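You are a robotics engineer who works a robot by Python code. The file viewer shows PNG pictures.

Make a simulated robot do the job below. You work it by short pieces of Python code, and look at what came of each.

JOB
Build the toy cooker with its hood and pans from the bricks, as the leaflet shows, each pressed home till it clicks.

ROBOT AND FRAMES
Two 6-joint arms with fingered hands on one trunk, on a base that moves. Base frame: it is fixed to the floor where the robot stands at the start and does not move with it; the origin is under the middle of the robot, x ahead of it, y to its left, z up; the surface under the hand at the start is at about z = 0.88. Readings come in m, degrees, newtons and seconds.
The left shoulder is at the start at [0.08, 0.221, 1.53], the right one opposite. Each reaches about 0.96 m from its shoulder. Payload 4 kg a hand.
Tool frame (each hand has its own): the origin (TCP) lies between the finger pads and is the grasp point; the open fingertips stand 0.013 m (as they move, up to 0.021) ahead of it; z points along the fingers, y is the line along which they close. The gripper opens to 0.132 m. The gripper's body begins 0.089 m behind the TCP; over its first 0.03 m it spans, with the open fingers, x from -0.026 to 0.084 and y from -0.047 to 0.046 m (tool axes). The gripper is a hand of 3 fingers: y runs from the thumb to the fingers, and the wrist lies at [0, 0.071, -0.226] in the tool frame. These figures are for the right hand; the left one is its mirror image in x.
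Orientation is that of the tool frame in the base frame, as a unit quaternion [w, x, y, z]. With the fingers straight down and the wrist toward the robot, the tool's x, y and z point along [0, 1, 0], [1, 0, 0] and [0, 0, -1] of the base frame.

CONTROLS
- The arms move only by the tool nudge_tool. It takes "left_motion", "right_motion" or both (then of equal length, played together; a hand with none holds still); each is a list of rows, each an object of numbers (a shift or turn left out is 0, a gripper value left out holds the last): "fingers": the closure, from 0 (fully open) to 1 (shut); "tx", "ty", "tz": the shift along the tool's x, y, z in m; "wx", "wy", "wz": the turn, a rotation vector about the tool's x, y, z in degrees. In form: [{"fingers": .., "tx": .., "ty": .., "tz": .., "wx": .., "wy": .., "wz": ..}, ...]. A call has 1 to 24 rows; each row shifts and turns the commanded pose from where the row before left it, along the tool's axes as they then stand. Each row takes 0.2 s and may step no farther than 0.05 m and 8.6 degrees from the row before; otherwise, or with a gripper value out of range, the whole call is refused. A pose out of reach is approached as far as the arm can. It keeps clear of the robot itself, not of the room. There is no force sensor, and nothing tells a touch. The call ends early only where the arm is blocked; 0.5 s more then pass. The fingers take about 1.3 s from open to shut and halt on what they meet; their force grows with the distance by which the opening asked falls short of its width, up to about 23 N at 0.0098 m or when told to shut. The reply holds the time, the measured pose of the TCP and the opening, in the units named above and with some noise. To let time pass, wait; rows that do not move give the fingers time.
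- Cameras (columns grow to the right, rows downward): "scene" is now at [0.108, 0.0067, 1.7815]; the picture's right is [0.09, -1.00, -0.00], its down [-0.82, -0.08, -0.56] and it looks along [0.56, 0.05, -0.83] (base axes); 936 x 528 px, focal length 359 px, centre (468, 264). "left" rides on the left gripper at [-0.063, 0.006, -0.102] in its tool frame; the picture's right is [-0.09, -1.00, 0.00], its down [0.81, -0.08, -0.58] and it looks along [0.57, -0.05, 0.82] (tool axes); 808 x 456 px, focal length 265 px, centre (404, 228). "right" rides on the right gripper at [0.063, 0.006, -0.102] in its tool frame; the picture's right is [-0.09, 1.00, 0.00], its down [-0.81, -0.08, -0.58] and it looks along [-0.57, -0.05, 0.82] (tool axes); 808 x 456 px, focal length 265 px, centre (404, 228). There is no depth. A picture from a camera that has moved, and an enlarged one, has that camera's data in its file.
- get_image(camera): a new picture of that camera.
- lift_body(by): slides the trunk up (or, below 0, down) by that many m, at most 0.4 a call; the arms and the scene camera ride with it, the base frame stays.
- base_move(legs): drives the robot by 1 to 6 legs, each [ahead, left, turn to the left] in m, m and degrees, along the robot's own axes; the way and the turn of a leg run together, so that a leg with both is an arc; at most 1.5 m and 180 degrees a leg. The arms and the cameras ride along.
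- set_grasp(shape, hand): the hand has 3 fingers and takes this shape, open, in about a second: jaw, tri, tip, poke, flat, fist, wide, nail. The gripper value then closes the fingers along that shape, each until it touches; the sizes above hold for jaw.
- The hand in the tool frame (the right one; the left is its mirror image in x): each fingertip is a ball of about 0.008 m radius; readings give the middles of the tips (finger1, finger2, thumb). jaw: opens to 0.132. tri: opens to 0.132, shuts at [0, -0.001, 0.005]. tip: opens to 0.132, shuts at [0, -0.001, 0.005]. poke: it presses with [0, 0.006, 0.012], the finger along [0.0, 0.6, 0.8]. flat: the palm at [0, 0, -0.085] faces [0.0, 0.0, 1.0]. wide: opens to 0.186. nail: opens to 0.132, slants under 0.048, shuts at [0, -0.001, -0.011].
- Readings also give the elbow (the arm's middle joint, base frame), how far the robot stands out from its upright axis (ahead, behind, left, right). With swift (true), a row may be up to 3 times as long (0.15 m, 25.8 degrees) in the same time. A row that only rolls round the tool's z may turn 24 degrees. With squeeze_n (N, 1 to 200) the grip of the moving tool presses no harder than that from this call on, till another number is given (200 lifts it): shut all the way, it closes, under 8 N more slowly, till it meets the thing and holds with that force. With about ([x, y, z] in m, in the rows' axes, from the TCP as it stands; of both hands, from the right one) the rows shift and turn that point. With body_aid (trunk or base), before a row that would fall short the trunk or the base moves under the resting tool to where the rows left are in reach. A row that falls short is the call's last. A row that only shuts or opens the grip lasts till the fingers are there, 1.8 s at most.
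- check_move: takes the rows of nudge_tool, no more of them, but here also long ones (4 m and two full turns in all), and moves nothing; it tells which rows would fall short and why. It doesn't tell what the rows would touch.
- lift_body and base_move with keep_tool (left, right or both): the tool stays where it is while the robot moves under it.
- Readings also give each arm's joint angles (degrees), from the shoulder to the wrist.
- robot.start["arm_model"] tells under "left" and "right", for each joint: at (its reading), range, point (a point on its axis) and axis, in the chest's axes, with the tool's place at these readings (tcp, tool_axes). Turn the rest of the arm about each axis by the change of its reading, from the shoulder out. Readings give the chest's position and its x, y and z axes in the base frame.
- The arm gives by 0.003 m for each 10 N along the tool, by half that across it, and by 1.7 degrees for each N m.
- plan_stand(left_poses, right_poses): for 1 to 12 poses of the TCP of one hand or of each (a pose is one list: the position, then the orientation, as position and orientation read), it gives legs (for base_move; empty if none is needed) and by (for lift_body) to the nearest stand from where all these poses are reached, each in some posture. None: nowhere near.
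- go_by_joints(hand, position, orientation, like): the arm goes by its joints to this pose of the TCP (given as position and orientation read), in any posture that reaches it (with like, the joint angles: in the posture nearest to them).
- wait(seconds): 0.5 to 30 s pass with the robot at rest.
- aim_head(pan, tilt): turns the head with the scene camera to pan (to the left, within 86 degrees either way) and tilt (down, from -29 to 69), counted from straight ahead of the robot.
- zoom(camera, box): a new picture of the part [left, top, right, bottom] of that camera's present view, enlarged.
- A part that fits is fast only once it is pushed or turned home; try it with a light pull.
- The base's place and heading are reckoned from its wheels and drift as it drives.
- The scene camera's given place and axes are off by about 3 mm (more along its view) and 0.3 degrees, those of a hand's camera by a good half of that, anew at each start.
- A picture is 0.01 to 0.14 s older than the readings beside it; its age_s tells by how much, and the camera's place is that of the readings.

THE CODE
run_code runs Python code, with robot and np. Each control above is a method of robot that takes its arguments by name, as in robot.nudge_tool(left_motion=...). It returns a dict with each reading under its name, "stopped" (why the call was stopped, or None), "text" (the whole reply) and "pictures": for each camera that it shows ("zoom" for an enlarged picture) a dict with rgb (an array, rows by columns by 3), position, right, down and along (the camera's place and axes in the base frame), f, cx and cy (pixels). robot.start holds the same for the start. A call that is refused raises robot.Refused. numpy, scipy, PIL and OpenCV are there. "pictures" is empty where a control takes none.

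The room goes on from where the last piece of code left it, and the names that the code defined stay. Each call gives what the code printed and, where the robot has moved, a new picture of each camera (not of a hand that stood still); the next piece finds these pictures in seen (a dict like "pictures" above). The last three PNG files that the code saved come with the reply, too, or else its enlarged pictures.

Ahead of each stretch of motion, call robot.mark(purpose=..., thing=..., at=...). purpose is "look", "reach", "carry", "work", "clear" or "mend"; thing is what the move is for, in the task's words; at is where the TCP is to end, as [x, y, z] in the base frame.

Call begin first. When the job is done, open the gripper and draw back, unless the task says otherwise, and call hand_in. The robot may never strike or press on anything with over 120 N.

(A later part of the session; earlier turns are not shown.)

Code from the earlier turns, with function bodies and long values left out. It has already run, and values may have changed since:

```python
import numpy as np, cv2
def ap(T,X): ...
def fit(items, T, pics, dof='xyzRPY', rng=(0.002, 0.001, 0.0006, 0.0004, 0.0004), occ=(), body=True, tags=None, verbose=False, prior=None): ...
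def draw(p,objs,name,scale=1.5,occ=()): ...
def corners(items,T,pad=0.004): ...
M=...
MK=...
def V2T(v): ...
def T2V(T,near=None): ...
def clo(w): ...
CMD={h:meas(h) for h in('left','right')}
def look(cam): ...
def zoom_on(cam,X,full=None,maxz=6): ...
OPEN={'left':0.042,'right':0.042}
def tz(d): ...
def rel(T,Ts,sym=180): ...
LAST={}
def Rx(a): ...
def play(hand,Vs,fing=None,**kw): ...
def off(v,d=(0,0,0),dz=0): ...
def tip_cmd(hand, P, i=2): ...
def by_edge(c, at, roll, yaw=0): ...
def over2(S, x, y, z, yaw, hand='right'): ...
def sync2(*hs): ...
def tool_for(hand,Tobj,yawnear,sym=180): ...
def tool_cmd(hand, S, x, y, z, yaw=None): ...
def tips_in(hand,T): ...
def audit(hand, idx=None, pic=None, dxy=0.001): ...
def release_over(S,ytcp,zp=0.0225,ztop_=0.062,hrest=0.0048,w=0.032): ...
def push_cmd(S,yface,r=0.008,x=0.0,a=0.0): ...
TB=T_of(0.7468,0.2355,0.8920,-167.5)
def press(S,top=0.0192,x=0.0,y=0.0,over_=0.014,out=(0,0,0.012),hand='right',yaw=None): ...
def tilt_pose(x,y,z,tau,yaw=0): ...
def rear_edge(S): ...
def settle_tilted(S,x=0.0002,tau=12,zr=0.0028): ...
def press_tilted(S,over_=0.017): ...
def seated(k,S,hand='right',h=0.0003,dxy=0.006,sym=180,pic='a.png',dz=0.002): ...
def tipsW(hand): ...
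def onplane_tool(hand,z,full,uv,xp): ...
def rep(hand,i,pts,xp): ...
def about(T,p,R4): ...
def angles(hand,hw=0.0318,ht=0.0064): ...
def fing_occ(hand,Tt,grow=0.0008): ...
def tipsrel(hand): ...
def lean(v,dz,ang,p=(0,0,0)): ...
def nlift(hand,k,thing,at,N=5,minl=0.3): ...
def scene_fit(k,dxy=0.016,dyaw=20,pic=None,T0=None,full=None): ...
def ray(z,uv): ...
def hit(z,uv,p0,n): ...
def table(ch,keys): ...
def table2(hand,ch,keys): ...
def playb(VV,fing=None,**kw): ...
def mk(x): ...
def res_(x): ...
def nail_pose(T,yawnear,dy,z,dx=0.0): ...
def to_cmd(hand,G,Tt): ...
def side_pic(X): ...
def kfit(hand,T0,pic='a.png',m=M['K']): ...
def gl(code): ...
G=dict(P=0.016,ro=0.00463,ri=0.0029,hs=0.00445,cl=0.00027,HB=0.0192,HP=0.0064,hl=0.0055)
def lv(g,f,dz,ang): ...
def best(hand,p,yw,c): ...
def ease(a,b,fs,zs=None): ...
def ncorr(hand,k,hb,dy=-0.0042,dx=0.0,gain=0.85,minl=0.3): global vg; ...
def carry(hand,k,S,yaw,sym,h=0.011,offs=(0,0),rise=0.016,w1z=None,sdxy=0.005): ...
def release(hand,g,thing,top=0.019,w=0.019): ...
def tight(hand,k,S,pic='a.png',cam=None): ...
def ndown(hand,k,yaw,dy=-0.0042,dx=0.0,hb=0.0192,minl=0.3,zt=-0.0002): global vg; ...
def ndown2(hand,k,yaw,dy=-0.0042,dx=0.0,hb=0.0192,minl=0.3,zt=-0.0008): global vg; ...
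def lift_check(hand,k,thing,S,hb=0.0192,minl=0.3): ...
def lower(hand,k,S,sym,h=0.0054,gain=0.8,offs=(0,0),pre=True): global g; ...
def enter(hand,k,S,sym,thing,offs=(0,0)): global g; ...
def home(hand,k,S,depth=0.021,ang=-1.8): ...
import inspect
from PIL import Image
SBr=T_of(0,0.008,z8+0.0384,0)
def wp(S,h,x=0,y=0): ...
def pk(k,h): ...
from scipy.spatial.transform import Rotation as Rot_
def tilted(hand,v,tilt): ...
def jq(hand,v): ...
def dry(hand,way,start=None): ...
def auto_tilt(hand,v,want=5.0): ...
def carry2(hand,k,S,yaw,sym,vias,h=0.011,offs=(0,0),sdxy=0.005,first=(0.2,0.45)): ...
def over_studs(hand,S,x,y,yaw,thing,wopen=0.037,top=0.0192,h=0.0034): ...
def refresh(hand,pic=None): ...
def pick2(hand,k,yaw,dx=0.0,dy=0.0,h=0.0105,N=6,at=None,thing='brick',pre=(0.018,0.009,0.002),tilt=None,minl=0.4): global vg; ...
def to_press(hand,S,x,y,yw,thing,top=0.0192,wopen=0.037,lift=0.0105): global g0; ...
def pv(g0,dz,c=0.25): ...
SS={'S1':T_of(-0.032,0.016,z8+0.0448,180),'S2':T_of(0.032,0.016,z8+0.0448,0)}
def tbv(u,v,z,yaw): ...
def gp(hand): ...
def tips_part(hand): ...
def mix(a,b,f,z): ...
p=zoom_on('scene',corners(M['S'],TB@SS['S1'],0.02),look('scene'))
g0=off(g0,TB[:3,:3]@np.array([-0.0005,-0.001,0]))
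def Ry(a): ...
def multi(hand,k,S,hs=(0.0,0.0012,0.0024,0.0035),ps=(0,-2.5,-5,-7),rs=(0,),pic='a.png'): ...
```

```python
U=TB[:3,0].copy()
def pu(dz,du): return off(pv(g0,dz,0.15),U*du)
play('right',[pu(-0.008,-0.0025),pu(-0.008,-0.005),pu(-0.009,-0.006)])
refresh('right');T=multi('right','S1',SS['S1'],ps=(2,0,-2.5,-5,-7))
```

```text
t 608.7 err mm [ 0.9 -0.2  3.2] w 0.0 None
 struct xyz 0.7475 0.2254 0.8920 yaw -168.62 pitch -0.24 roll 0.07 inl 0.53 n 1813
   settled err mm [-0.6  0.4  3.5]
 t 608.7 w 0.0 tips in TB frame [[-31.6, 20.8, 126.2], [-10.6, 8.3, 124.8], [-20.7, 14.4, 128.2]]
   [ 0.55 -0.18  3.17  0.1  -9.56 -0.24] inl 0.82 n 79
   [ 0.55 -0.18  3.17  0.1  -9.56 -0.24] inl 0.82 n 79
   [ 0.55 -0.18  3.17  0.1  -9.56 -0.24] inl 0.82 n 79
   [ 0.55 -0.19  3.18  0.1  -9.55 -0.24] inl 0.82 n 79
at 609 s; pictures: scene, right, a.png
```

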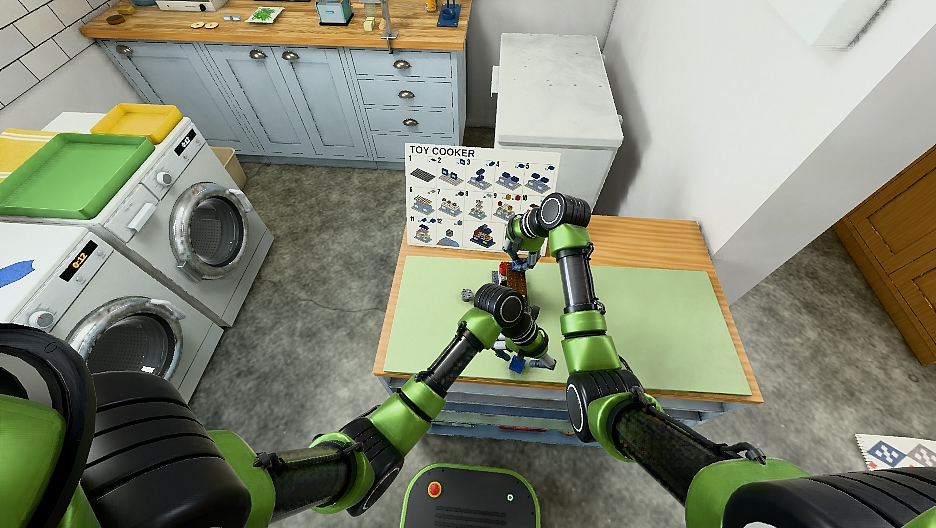

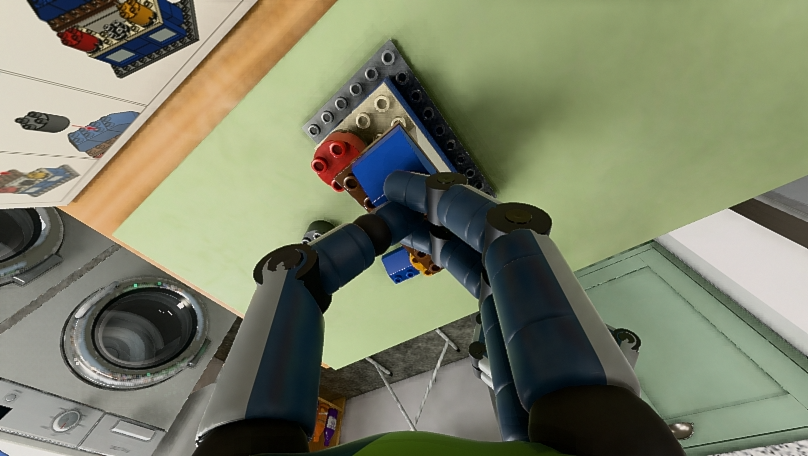

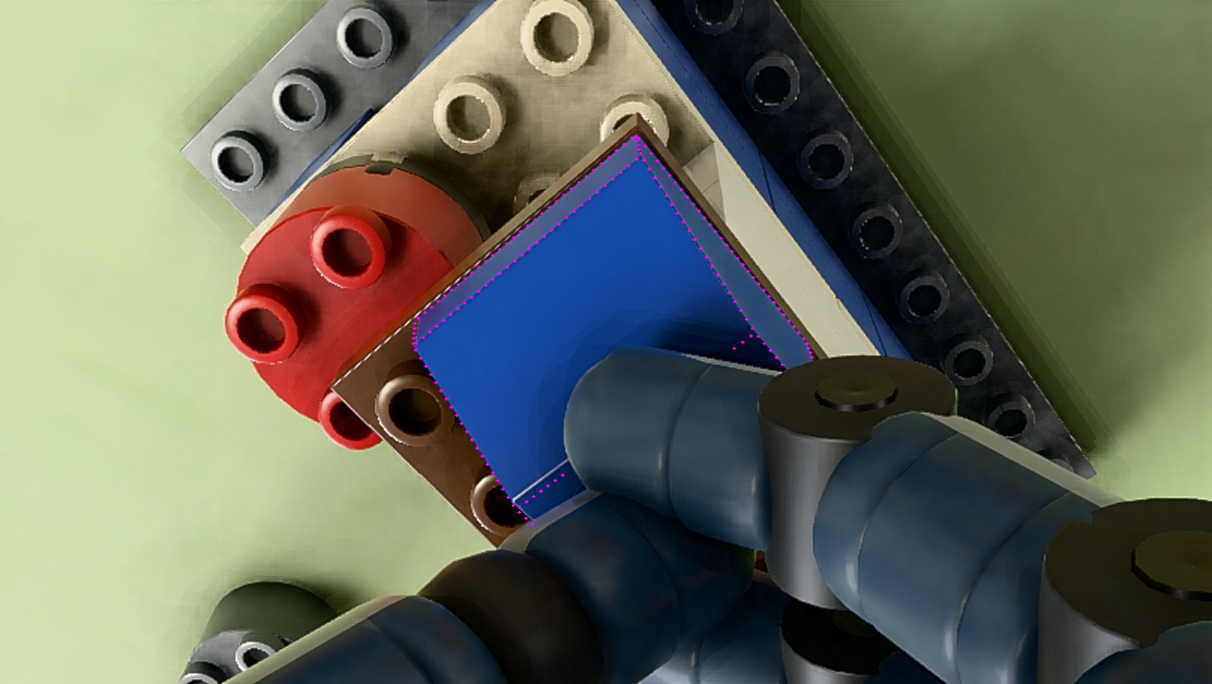

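```python
def tb_cmd(hand,u,v,z,ang):
    Tg=TB@V2T(np.array([u,v,z,ang,0,0]));return T2V(CMD[hand]@np.linalg.inv(LAST['Tt'])@Tg,T2V(CMD[hand])[3])
robot.mark(purpose='work',thing='blue slope brick',at=[float(x) for x in ap(TB,np.array([[-0.0425,0.015,0.127]]))[0]])
c=T2V(CMD['right'],-112)
gh=V2T(np.array([-0.0425,0.015,0.137,92,0,0]));gh=T2V(TB@gh,-78)
print(c.round(4),gh.round(4),jq('right',gh))
play('right',[mix(c,gh,0,c[2]+0.008),mix(c,gh,0.05,gh[2]),mix(c,gh,0.28,gh[2]+0.001),mix(c,gh,0.52,gh[2]+0.001),mix(c,gh,0.76,gh[2]+0.001),mix(c,gh,0.97,gh[2]),gh])
refresh('right');T=multi('right','S1',SS['S1'],ps=(2,0,-2.5,-5,-7,-9),rs=(0,2))
```

```text
[   0.7722    0.2156    1.0172 -112.0984   -0.285    -0.2572] [  0.7926   0.2194   1.0288 -76.6224  -0.1174   0.2217] ([-8, 33, 68, 41, -99, 99], 16.4)
 t 610.6 err mm [ 1.7  1.2 -0.5] w 0.0 None
 struct xyz 0.7492 0.2260 0.8920 yaw -168.42 pitch -0.01 roll 0.11 inl 0.74 n 1438
   settled err mm [ 0.9  1.6 -0.7]
 t 610.6 w 0.0 tips in TB frame [[-53.8, 13.9, 132.9], [-31.1, 14.1, 132.3], [-42.4, 13.0, 134.9]]
   [  1.79  -0.93   1.35  -4.06 -18.14   2.44] inl 1.00 n 22
   [  1.78  -0.95   1.29  -4.16 -18.17   2.48] inl 1.00 n 22
   [  1.83  -0.96   1.37  -4.19 -18.24   2.46] inl 1.00 n 22
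   [  1.16  -0.75   1.75  -3.57 -13.76   1.87] inl 0.96 n 23
at 611 s; pictures: scene, right, a.png
```

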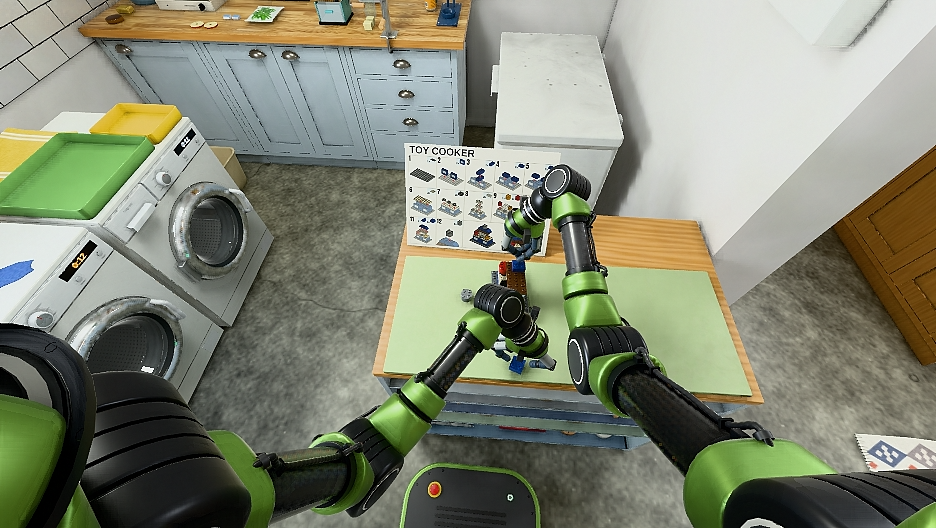

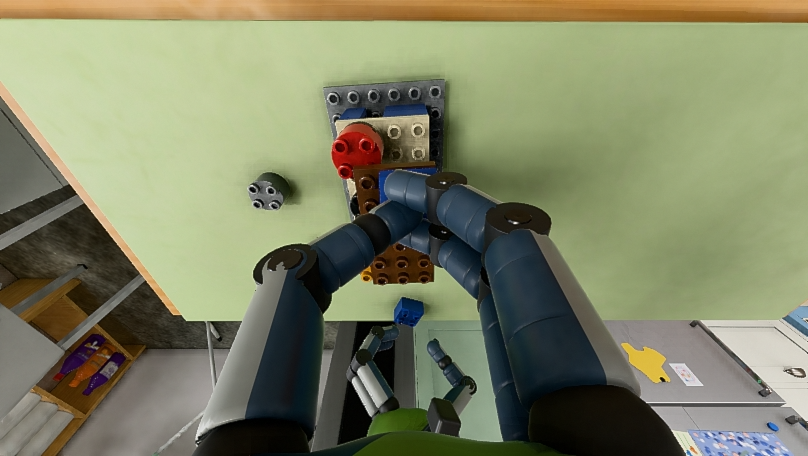

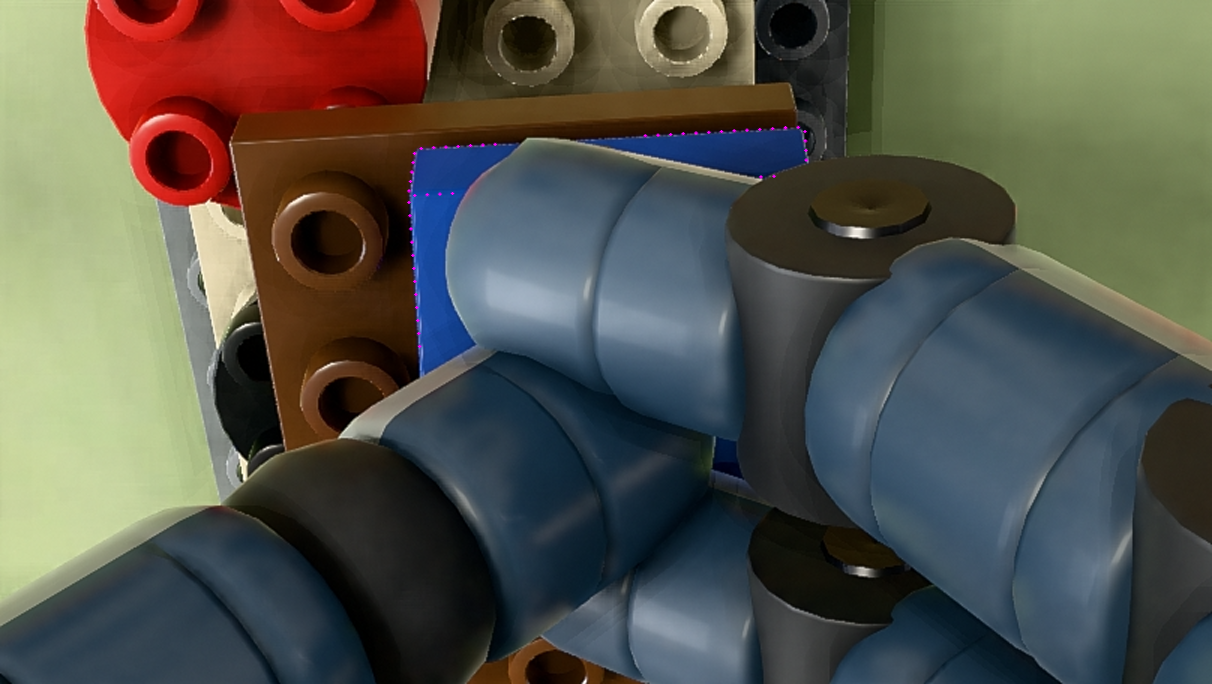

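```python
full=look('scene');p=zoom_on('scene',corners(M['S'],TB@SS['S1'],0.01),full)
Tb,i=fit(M['Br'],TB@SBr,[p],dof='xyY');print('Br',rel(Tb,TB@SBr).round(2),i['inl'])
TBs=Tb@np.linalg.inv(SBr);res=[]
for h in (0.001,0.003):
    for a in (0,-4,-8):
        T,i=fit(M['S'],TBs@tz(h)@SS['S1']@Ry(a),[p]);res.append((i['inl'],i['n'],T))
res.sort(key=lambda x:-x[0])
for a,n,T in res[:4]: print('  ',rel(T,TBs@SS['S1']).round(2),'inl %.2f n %d'%(a,n))
draw(p,[(M['S'],res[0][2])],'a.png')
im=Image.fromarray((255*(p['rgb']/255.)**0.7).astype(np.uint8));w,h=im.size;im.crop((w//2-160,h//2-110,w//2+160,h//2+110)).resize((1280,880),Image.LANCZOS).save('c.png')
```

```text
Br [ 0.48  0.43 -0.    0.    0.    0.18] 0.20126582278481012
   [-16.97   1.43  26.06  -7.     2.48  -1.69] inl 0.41 n 191
   [-3.02 -1.7   7.64 -5.96 -8.12 -3.15] inl 0.40 n 193
   [-11.15   0.44  19.59  -6.27  -7.33  -1.41] inl 0.37 n 193
   [-13.56   0.96  23.22  -6.35  -7.28  -1.45] inl 0.36 n 193
at 611 s; pictures: a.png, c.png
```

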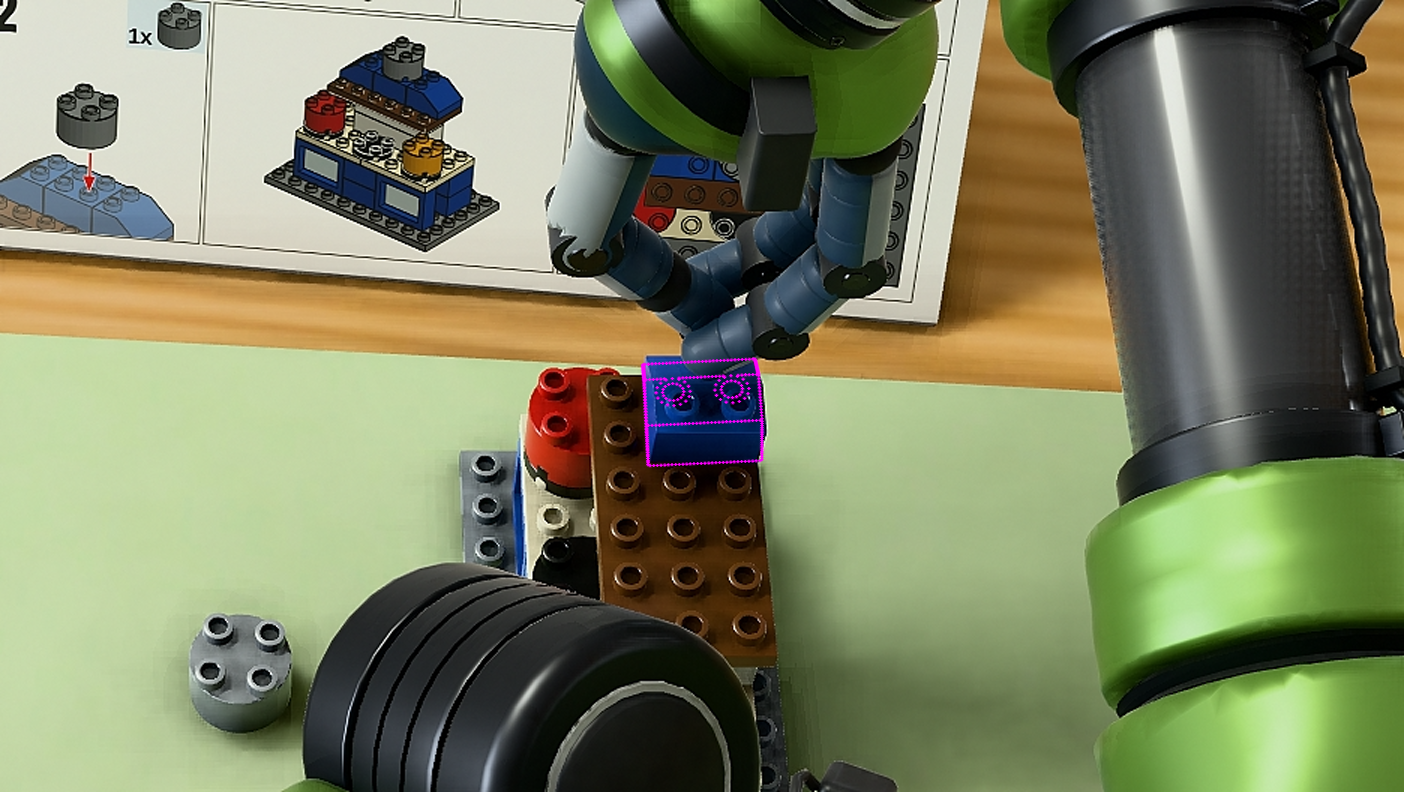

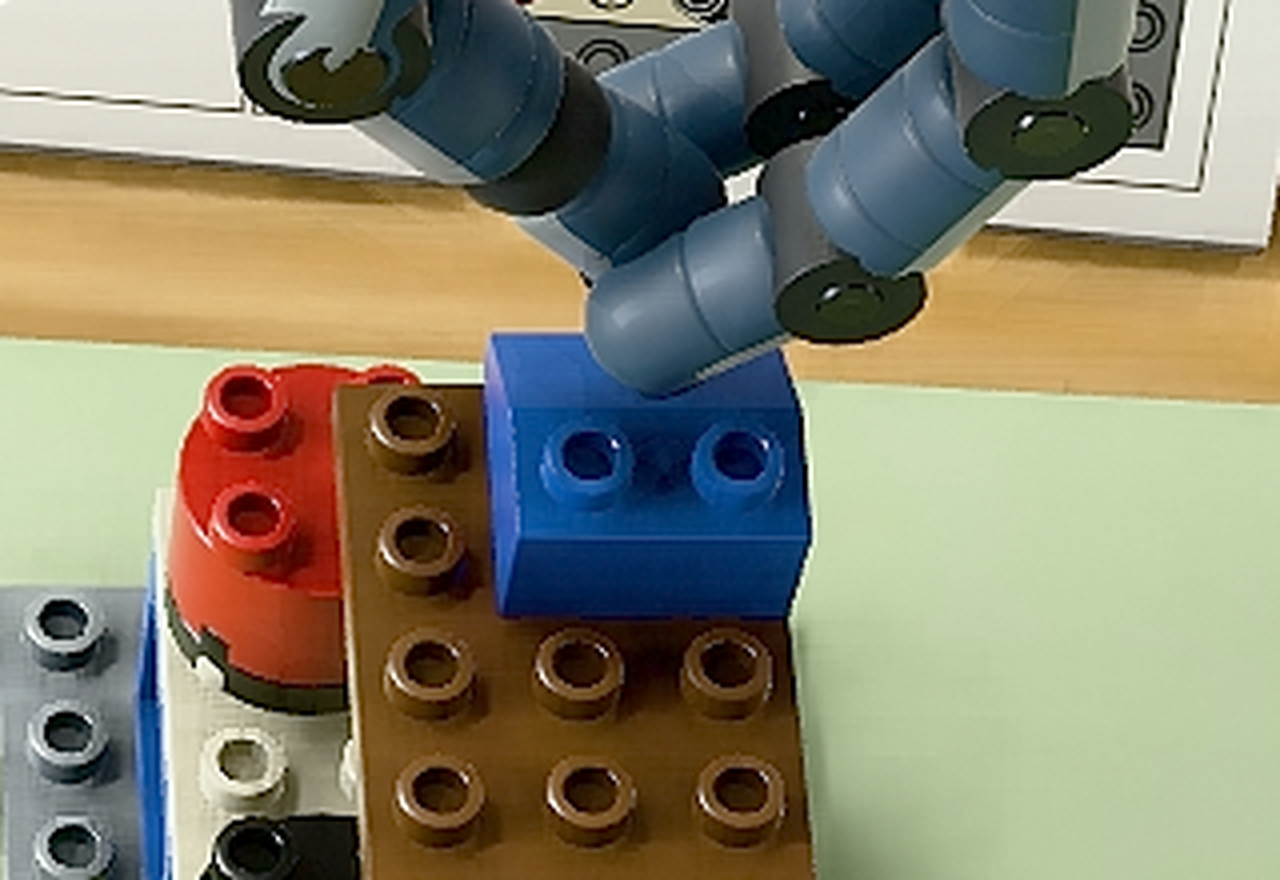

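```python
U=TB[:3,0].copy();Vv=TB[:3,1].copy()
g0=off(gh,U*0.0005+Vv*0.0015,dz=-0.007)  # fingertip touches the tilted ridge
def pu(dz,du): return off(g0,U*du,dz=dz)
play('right',[pu(0.002,0),pu(-0.002,-0.0004),pu(-0.005,-0.0014),pu(-0.008,-0.0024)])
refresh('right')
def scene_crop(S,name='c.png',hw=160,hh=110):
    p=zoom_on('scene',corners(M['S'],TB@S,0.01),look('scene'));im=Image.fromarray((255*(p['rgb']/255.)**0.7).astype(np.uint8));w,h=im.size
    im.crop((w//2-hw,h//2-hh,w//2+hw,h//2+hh)).resize((hw*7,hh*7),Image.LANCZOS).save(name)
scene_crop(SS['S1'])
p=zoom_on('right',corners(M['S'],TB@SS['S1'],0.008),look('right'));draw(p,[(M['S'],TB@SS['S1'])],'a.png')
```

```text
t 611.9 err mm [1.9 0.9 5.2] w 0.0 None
 struct xyz 0.7482 0.2272 0.8917 yaw -168.54 pitch -0.25 roll 0.02 inl 0.75 n 1453
   settled err mm [1.1 1.3 3.6]
 t 611.9 w 0.0 tips in TB frame [[-56.1, 16.7, 122.7], [-33.0, 16.0, 124.3], [-44.7, 15.8, 124.7]]
at 612 s; pictures: scene, right, c.png, a.png
```

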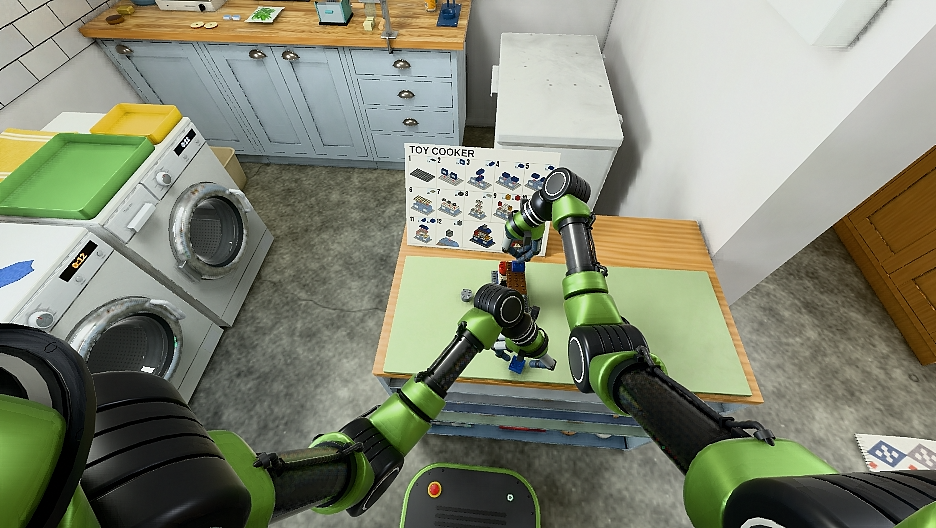

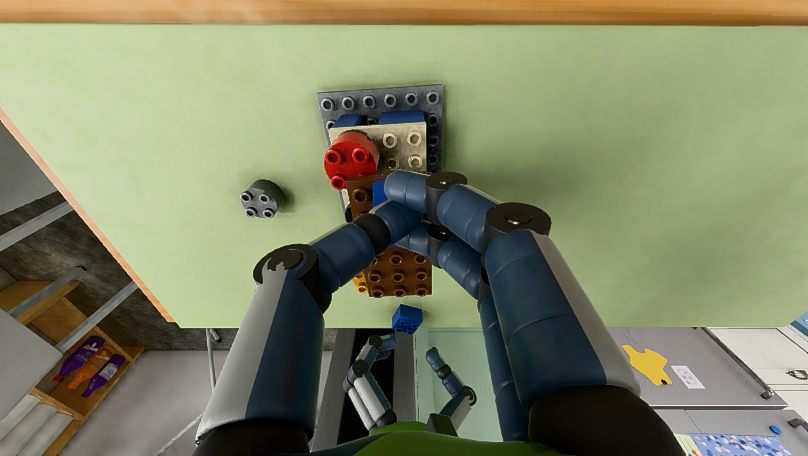

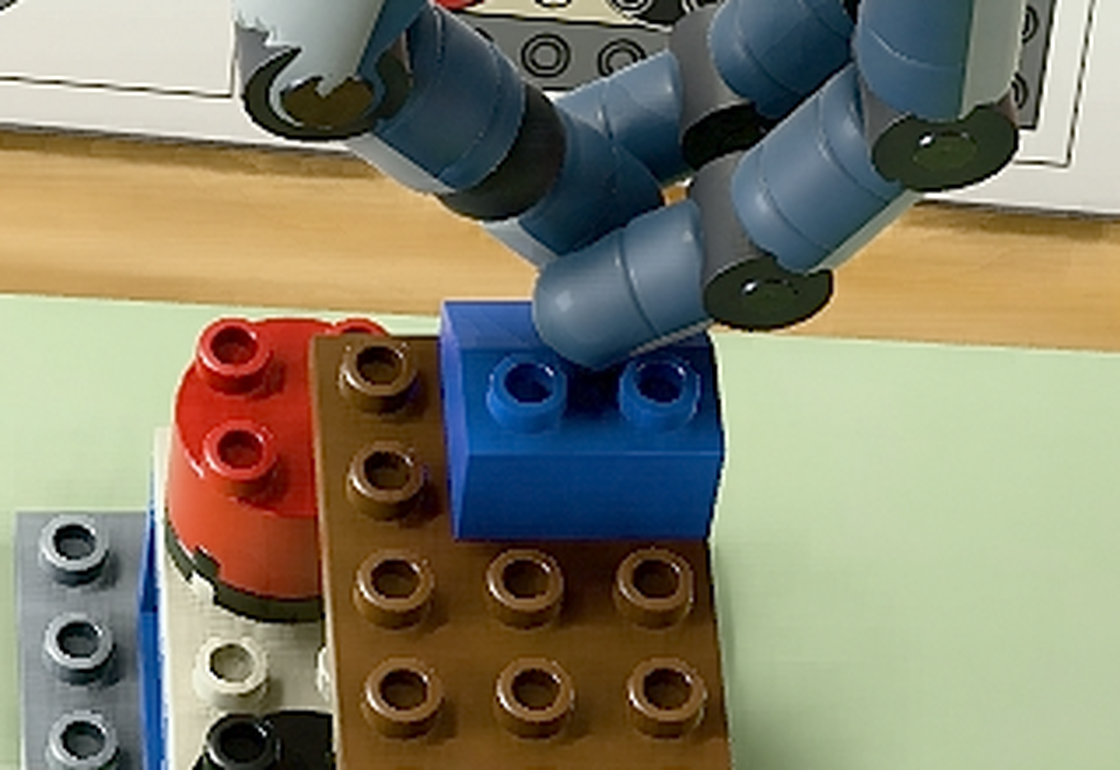

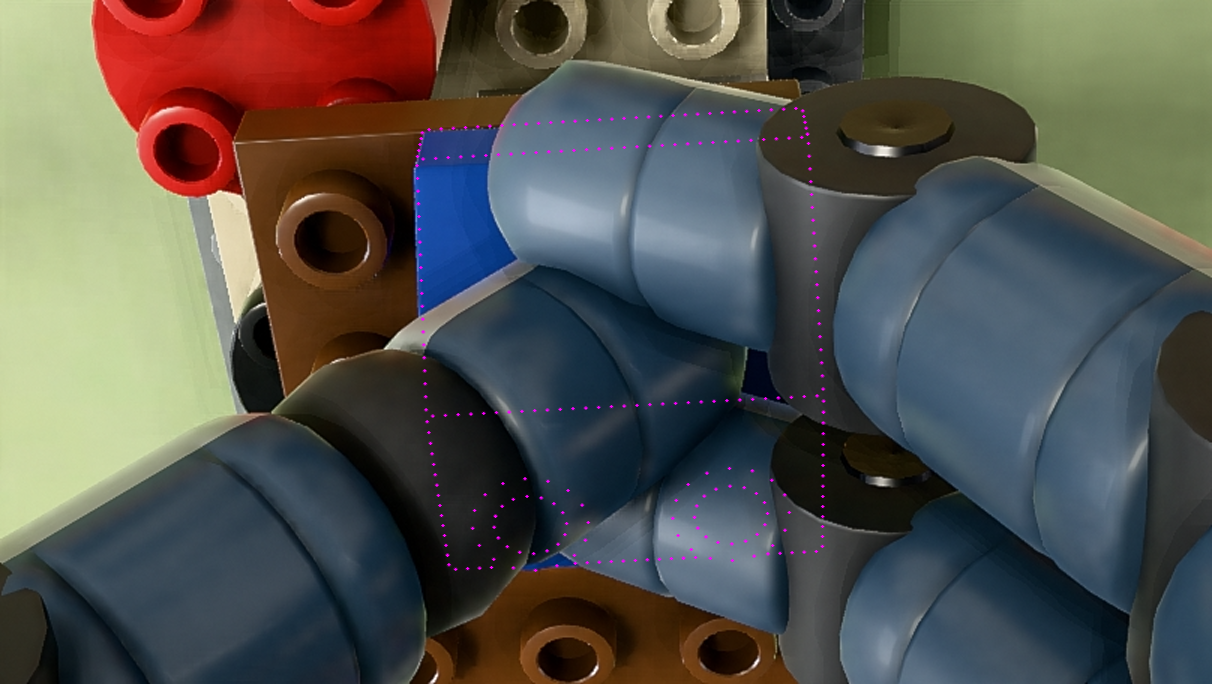

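```python
play('right',[pu(-0.012,-0.0028),pu(-0.0155,-0.003),pu(-0.0155,-0.003)])
refresh('right');scene_crop(SS['S1'])
p=zoom_on('right',corners(M['S'],TB@SS['S1'],0.008),look('right'));draw(p,[(M['S'],TB@SS['S1'])],'a.png')
```

```text
t 612.7 err mm [ 0.4 -2.1 10. ] w 0.0 None
 struct xyz 0.7484 0.2262 0.8915 yaw -168.48 pitch -0.20 roll 0.04 inl 0.74 n 1420
   settled err mm [ 1.1 -1.4  8.8]
 t 612.7 w 0.0 tips in TB frame [[-56.2, 18.4, 120.6], [-33.0, 16.5, 124.3], [-44.1, 18.1, 124.2]]
at 613 s; pictures: scene, c.png, a.png
```

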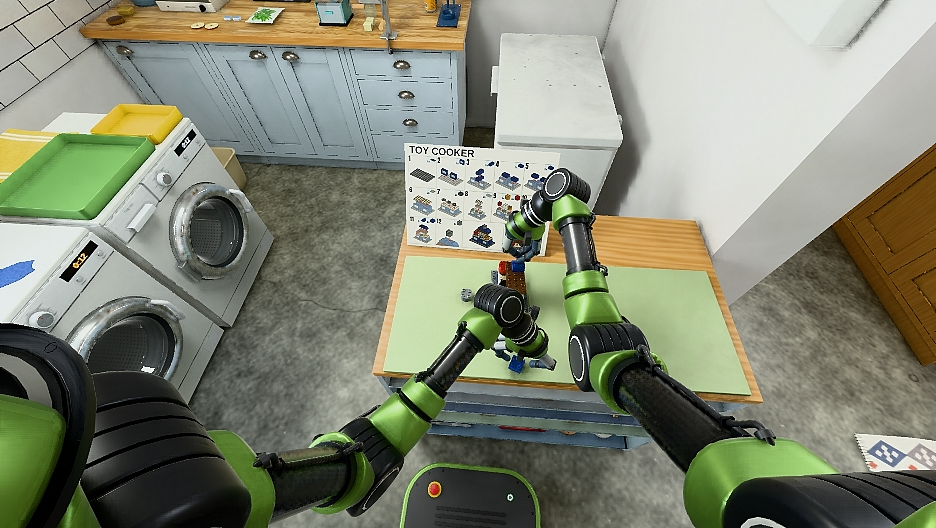

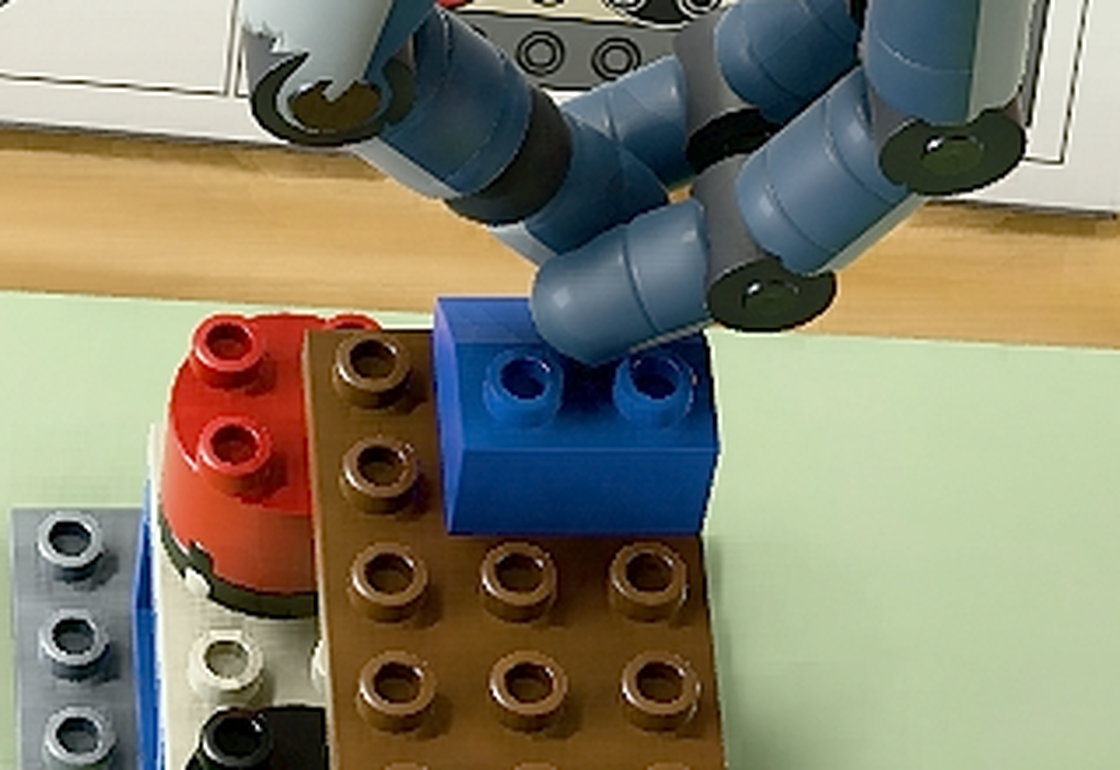

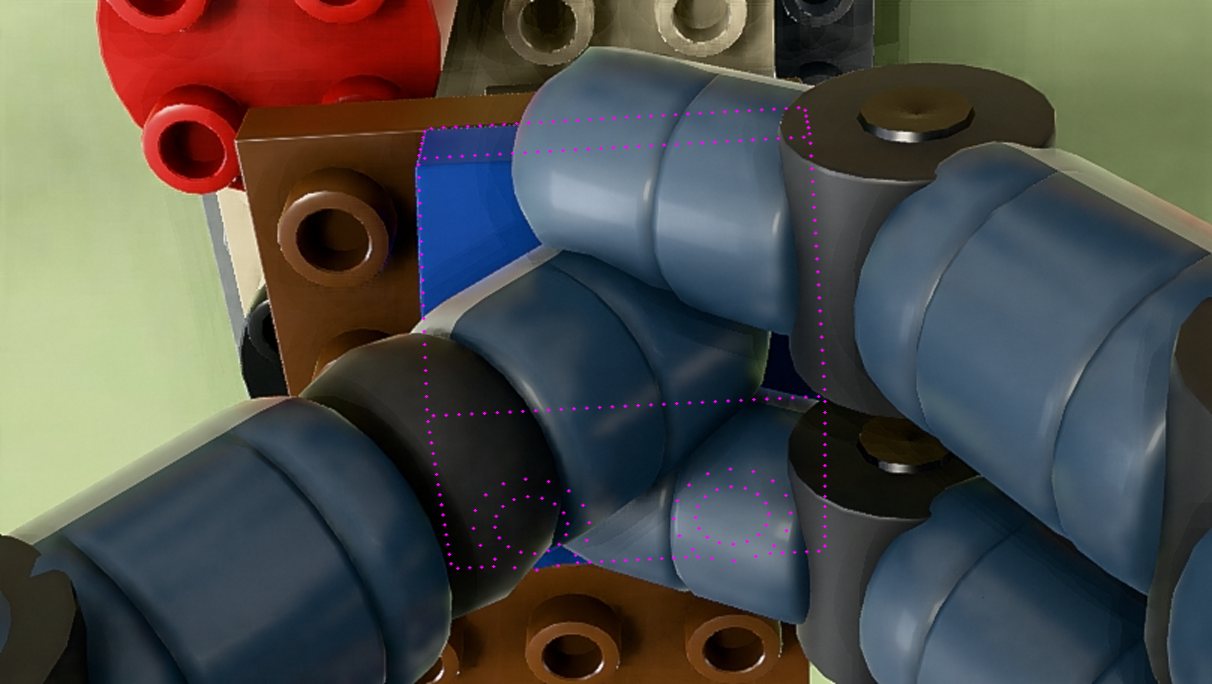

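```python
robot.mark(purpose='clear',thing='blue slope brick',at=[float(x) for x in pu(0.018,0.006)[:3]])
play('right',[pu(-0.006,-0.003),pu(0.003,-0.003),pu(0.012,0.0),pu(0.018,0.006)],fing=[None,None,clo(0.042),None]);OPEN['right']=0.042
refresh('right');T=multi('right','S1',SS['S1'],hs=(0,0.001,0.002),ps=(0,-2,-4))
```

```text
t 614.0 err mm [ 1.1  1.  -1.5] w 0.0431 None
 struct xyz 0.7483 0.2273 0.8925 yaw -168.39 pitch -0.20 roll 0.04 inl 0.65 n 2100
   settled err mm [-0.1  2.  -0.2]
 t 614.0 w 0.0431 tips in TB frame [[-47.9, 45.1, 141.8], [-24.2, 45.3, 142.1], [-34.1, -14.3, 143.0]]
   [ 0.1  -0.07  1.07 -0.21  1.41 -0.16] inl 0.77 n 162
   [ 0.08 -0.07  1.03 -0.25  1.38 -0.14] inl 0.76 n 162
   [ 0.09 -0.08  1.05 -0.27  1.4  -0.12] inl 0.76 n 162
   [ 0.96 -0.05  2.2  -0.09 -3.72 -0.21] inl 0.52 n 159
at 614 s; pictures: scene, right, a.png
```

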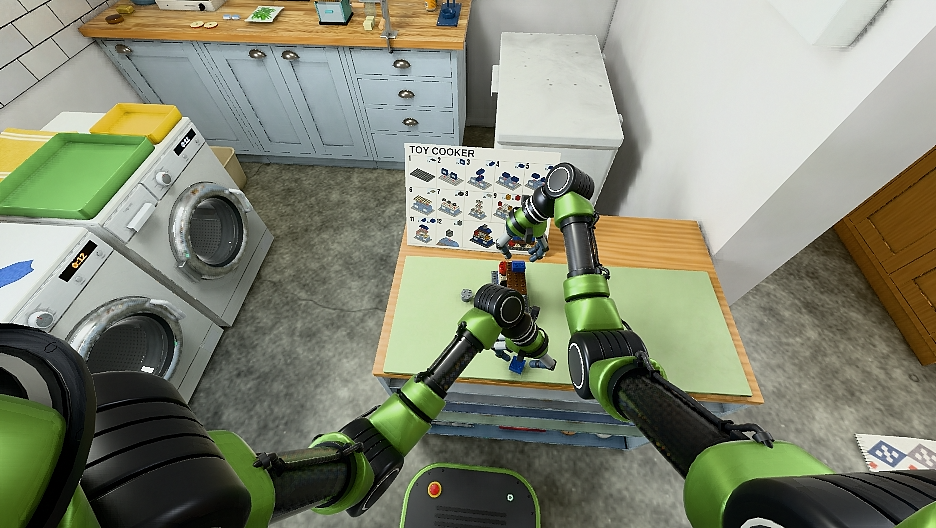

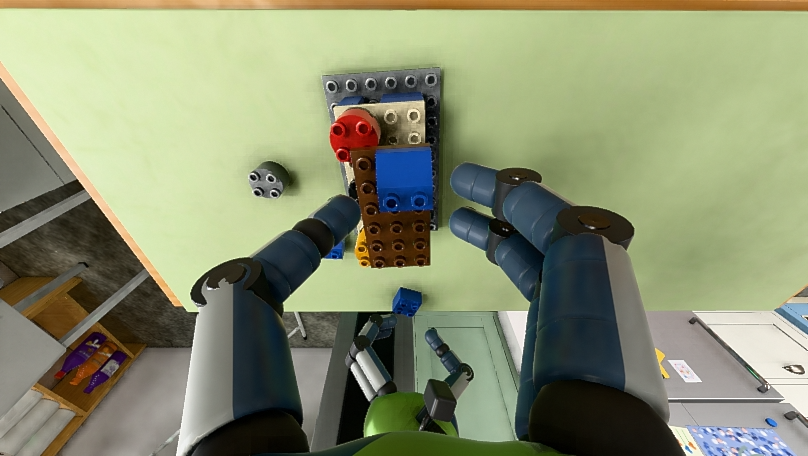

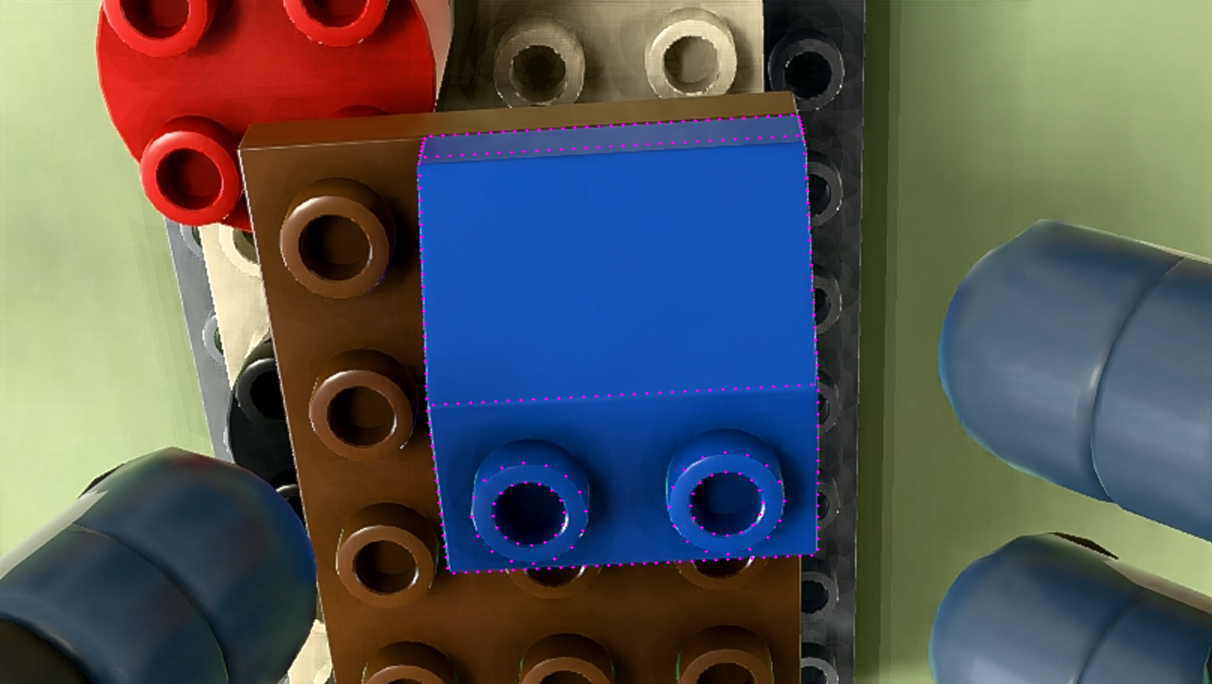

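```python
full=look('right')
z=robot.zoom(camera='right',box=[366,132,446,177])['pictures']['zoom']['rgb'];Image.fromarray((255*(z/255.)**0.7).astype(np.uint8)).resize((1616,912),Image.LANCZOS).save('a.png')
scene_crop(SS['S1'])
import types
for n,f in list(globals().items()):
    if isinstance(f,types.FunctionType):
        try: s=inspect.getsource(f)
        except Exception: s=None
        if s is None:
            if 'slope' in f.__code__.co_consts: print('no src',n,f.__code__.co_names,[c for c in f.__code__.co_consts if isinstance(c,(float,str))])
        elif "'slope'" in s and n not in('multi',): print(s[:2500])
print(G)
```

```text
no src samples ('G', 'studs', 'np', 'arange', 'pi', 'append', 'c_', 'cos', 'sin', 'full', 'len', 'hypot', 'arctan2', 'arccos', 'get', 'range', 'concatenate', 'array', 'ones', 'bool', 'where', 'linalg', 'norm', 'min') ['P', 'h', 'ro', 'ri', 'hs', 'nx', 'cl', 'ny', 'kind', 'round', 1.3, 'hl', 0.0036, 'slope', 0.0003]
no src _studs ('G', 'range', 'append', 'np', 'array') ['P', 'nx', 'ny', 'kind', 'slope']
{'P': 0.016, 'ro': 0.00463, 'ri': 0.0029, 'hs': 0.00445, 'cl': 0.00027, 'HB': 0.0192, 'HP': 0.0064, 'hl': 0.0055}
at 614 s; pictures: a.png, c.png
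```

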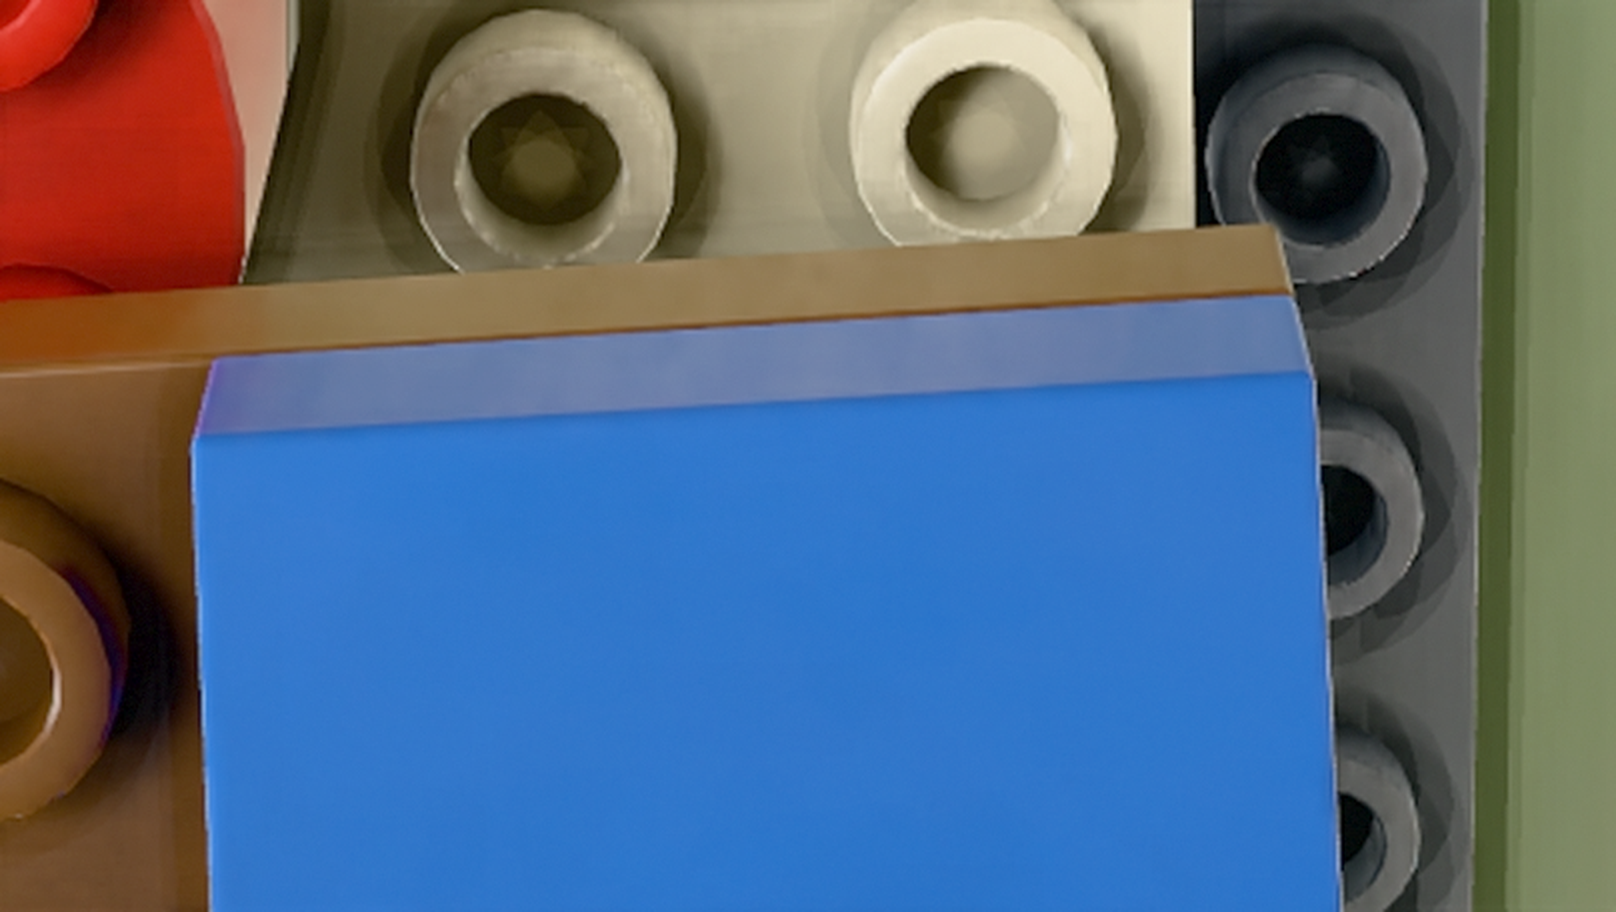

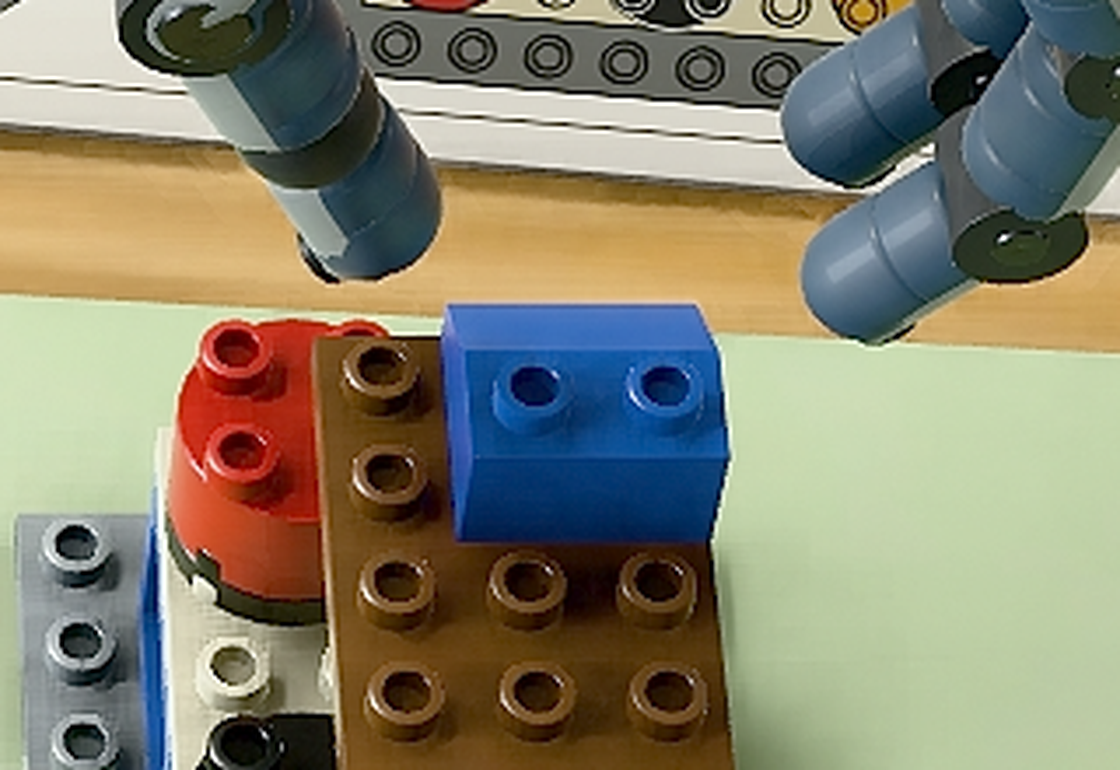

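```python
print({k:type(v) for k,v in M['S'].items()})
for hl in (0.006,0.0064,0.0068):
    G['hl']=hl;print(hl,end=' ');tight('right','S1',tz(0.0004)@SS['S1'],pic='a.png' if hl==0.0064 else None)
G['hl']=0.0064
tight('right','Br',SBr,pic=None)
```

```text
{'kind': <class 'str'>, 'nx': <class 'int'>, 'ny': <class 'int'>, 'h': <class 'float'>}
0.006 S1 [ 0.09 -0.08  0.65 -0.31  1.41 -0.13] inl 0.80 n 164
0.0064 S1 [ 0.08 -0.07  0.64 -0.24  1.42 -0.2 ] inl 0.80 n 164
0.0068 S1 [-0.01  0.    0.43 -0.05  1.26 -0.23] inl 0.87 n 164
Br [ 0.16  0.03 -0.19  0.26 -0.12  0.03] inl 0.65 n 730
at 614 s; pictures: a.png
```

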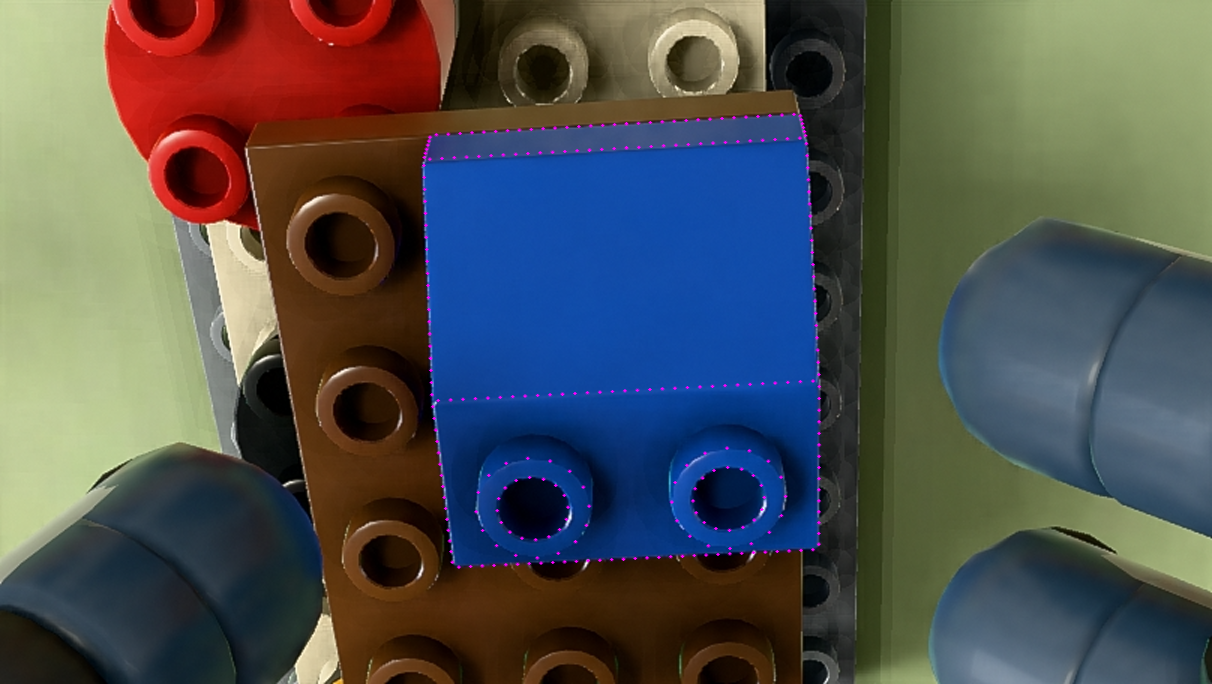

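```python
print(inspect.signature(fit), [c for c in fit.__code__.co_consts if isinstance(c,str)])
G['hl']=0.0068
full=look('right');oc=fing_occ('right',full['tool']);p=zoom_on('right',corners(M['S'],TB@SS['S1'],0.016),full)
occS=oc
Tb,i=fit([(M['Br'],SBr),(M['S'],SS['S1'])],TB,[p],occ=oc,rng=(0.0005,0.0004,0.0003));print('joint',rel(Tb,TB).round(2),i['inl'],i['n'])
draw(p,[([(M['Br'],SBr),(M['S'],SS['S1'])],TB)],'a.png',occ=oc)
for h in (0,0.0005,0.001):
    T,i=fit(M['S'],TB@tz(h)@SS['S1'],[p],dof='z',occ=oc,rng=(0.0005,0.0004,0.0003));print(rel(T,TB@SS['S1']).round(2),i['inl'])
```

```text
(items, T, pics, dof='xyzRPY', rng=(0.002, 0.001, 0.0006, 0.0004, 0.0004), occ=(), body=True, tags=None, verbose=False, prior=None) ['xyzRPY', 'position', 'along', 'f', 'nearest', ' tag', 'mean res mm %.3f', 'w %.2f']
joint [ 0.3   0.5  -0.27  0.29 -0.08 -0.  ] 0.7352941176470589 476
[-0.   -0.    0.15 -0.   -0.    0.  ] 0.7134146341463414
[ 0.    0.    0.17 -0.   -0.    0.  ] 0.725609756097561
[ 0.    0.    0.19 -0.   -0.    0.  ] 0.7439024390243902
at 614 s; pictures: a.png
```

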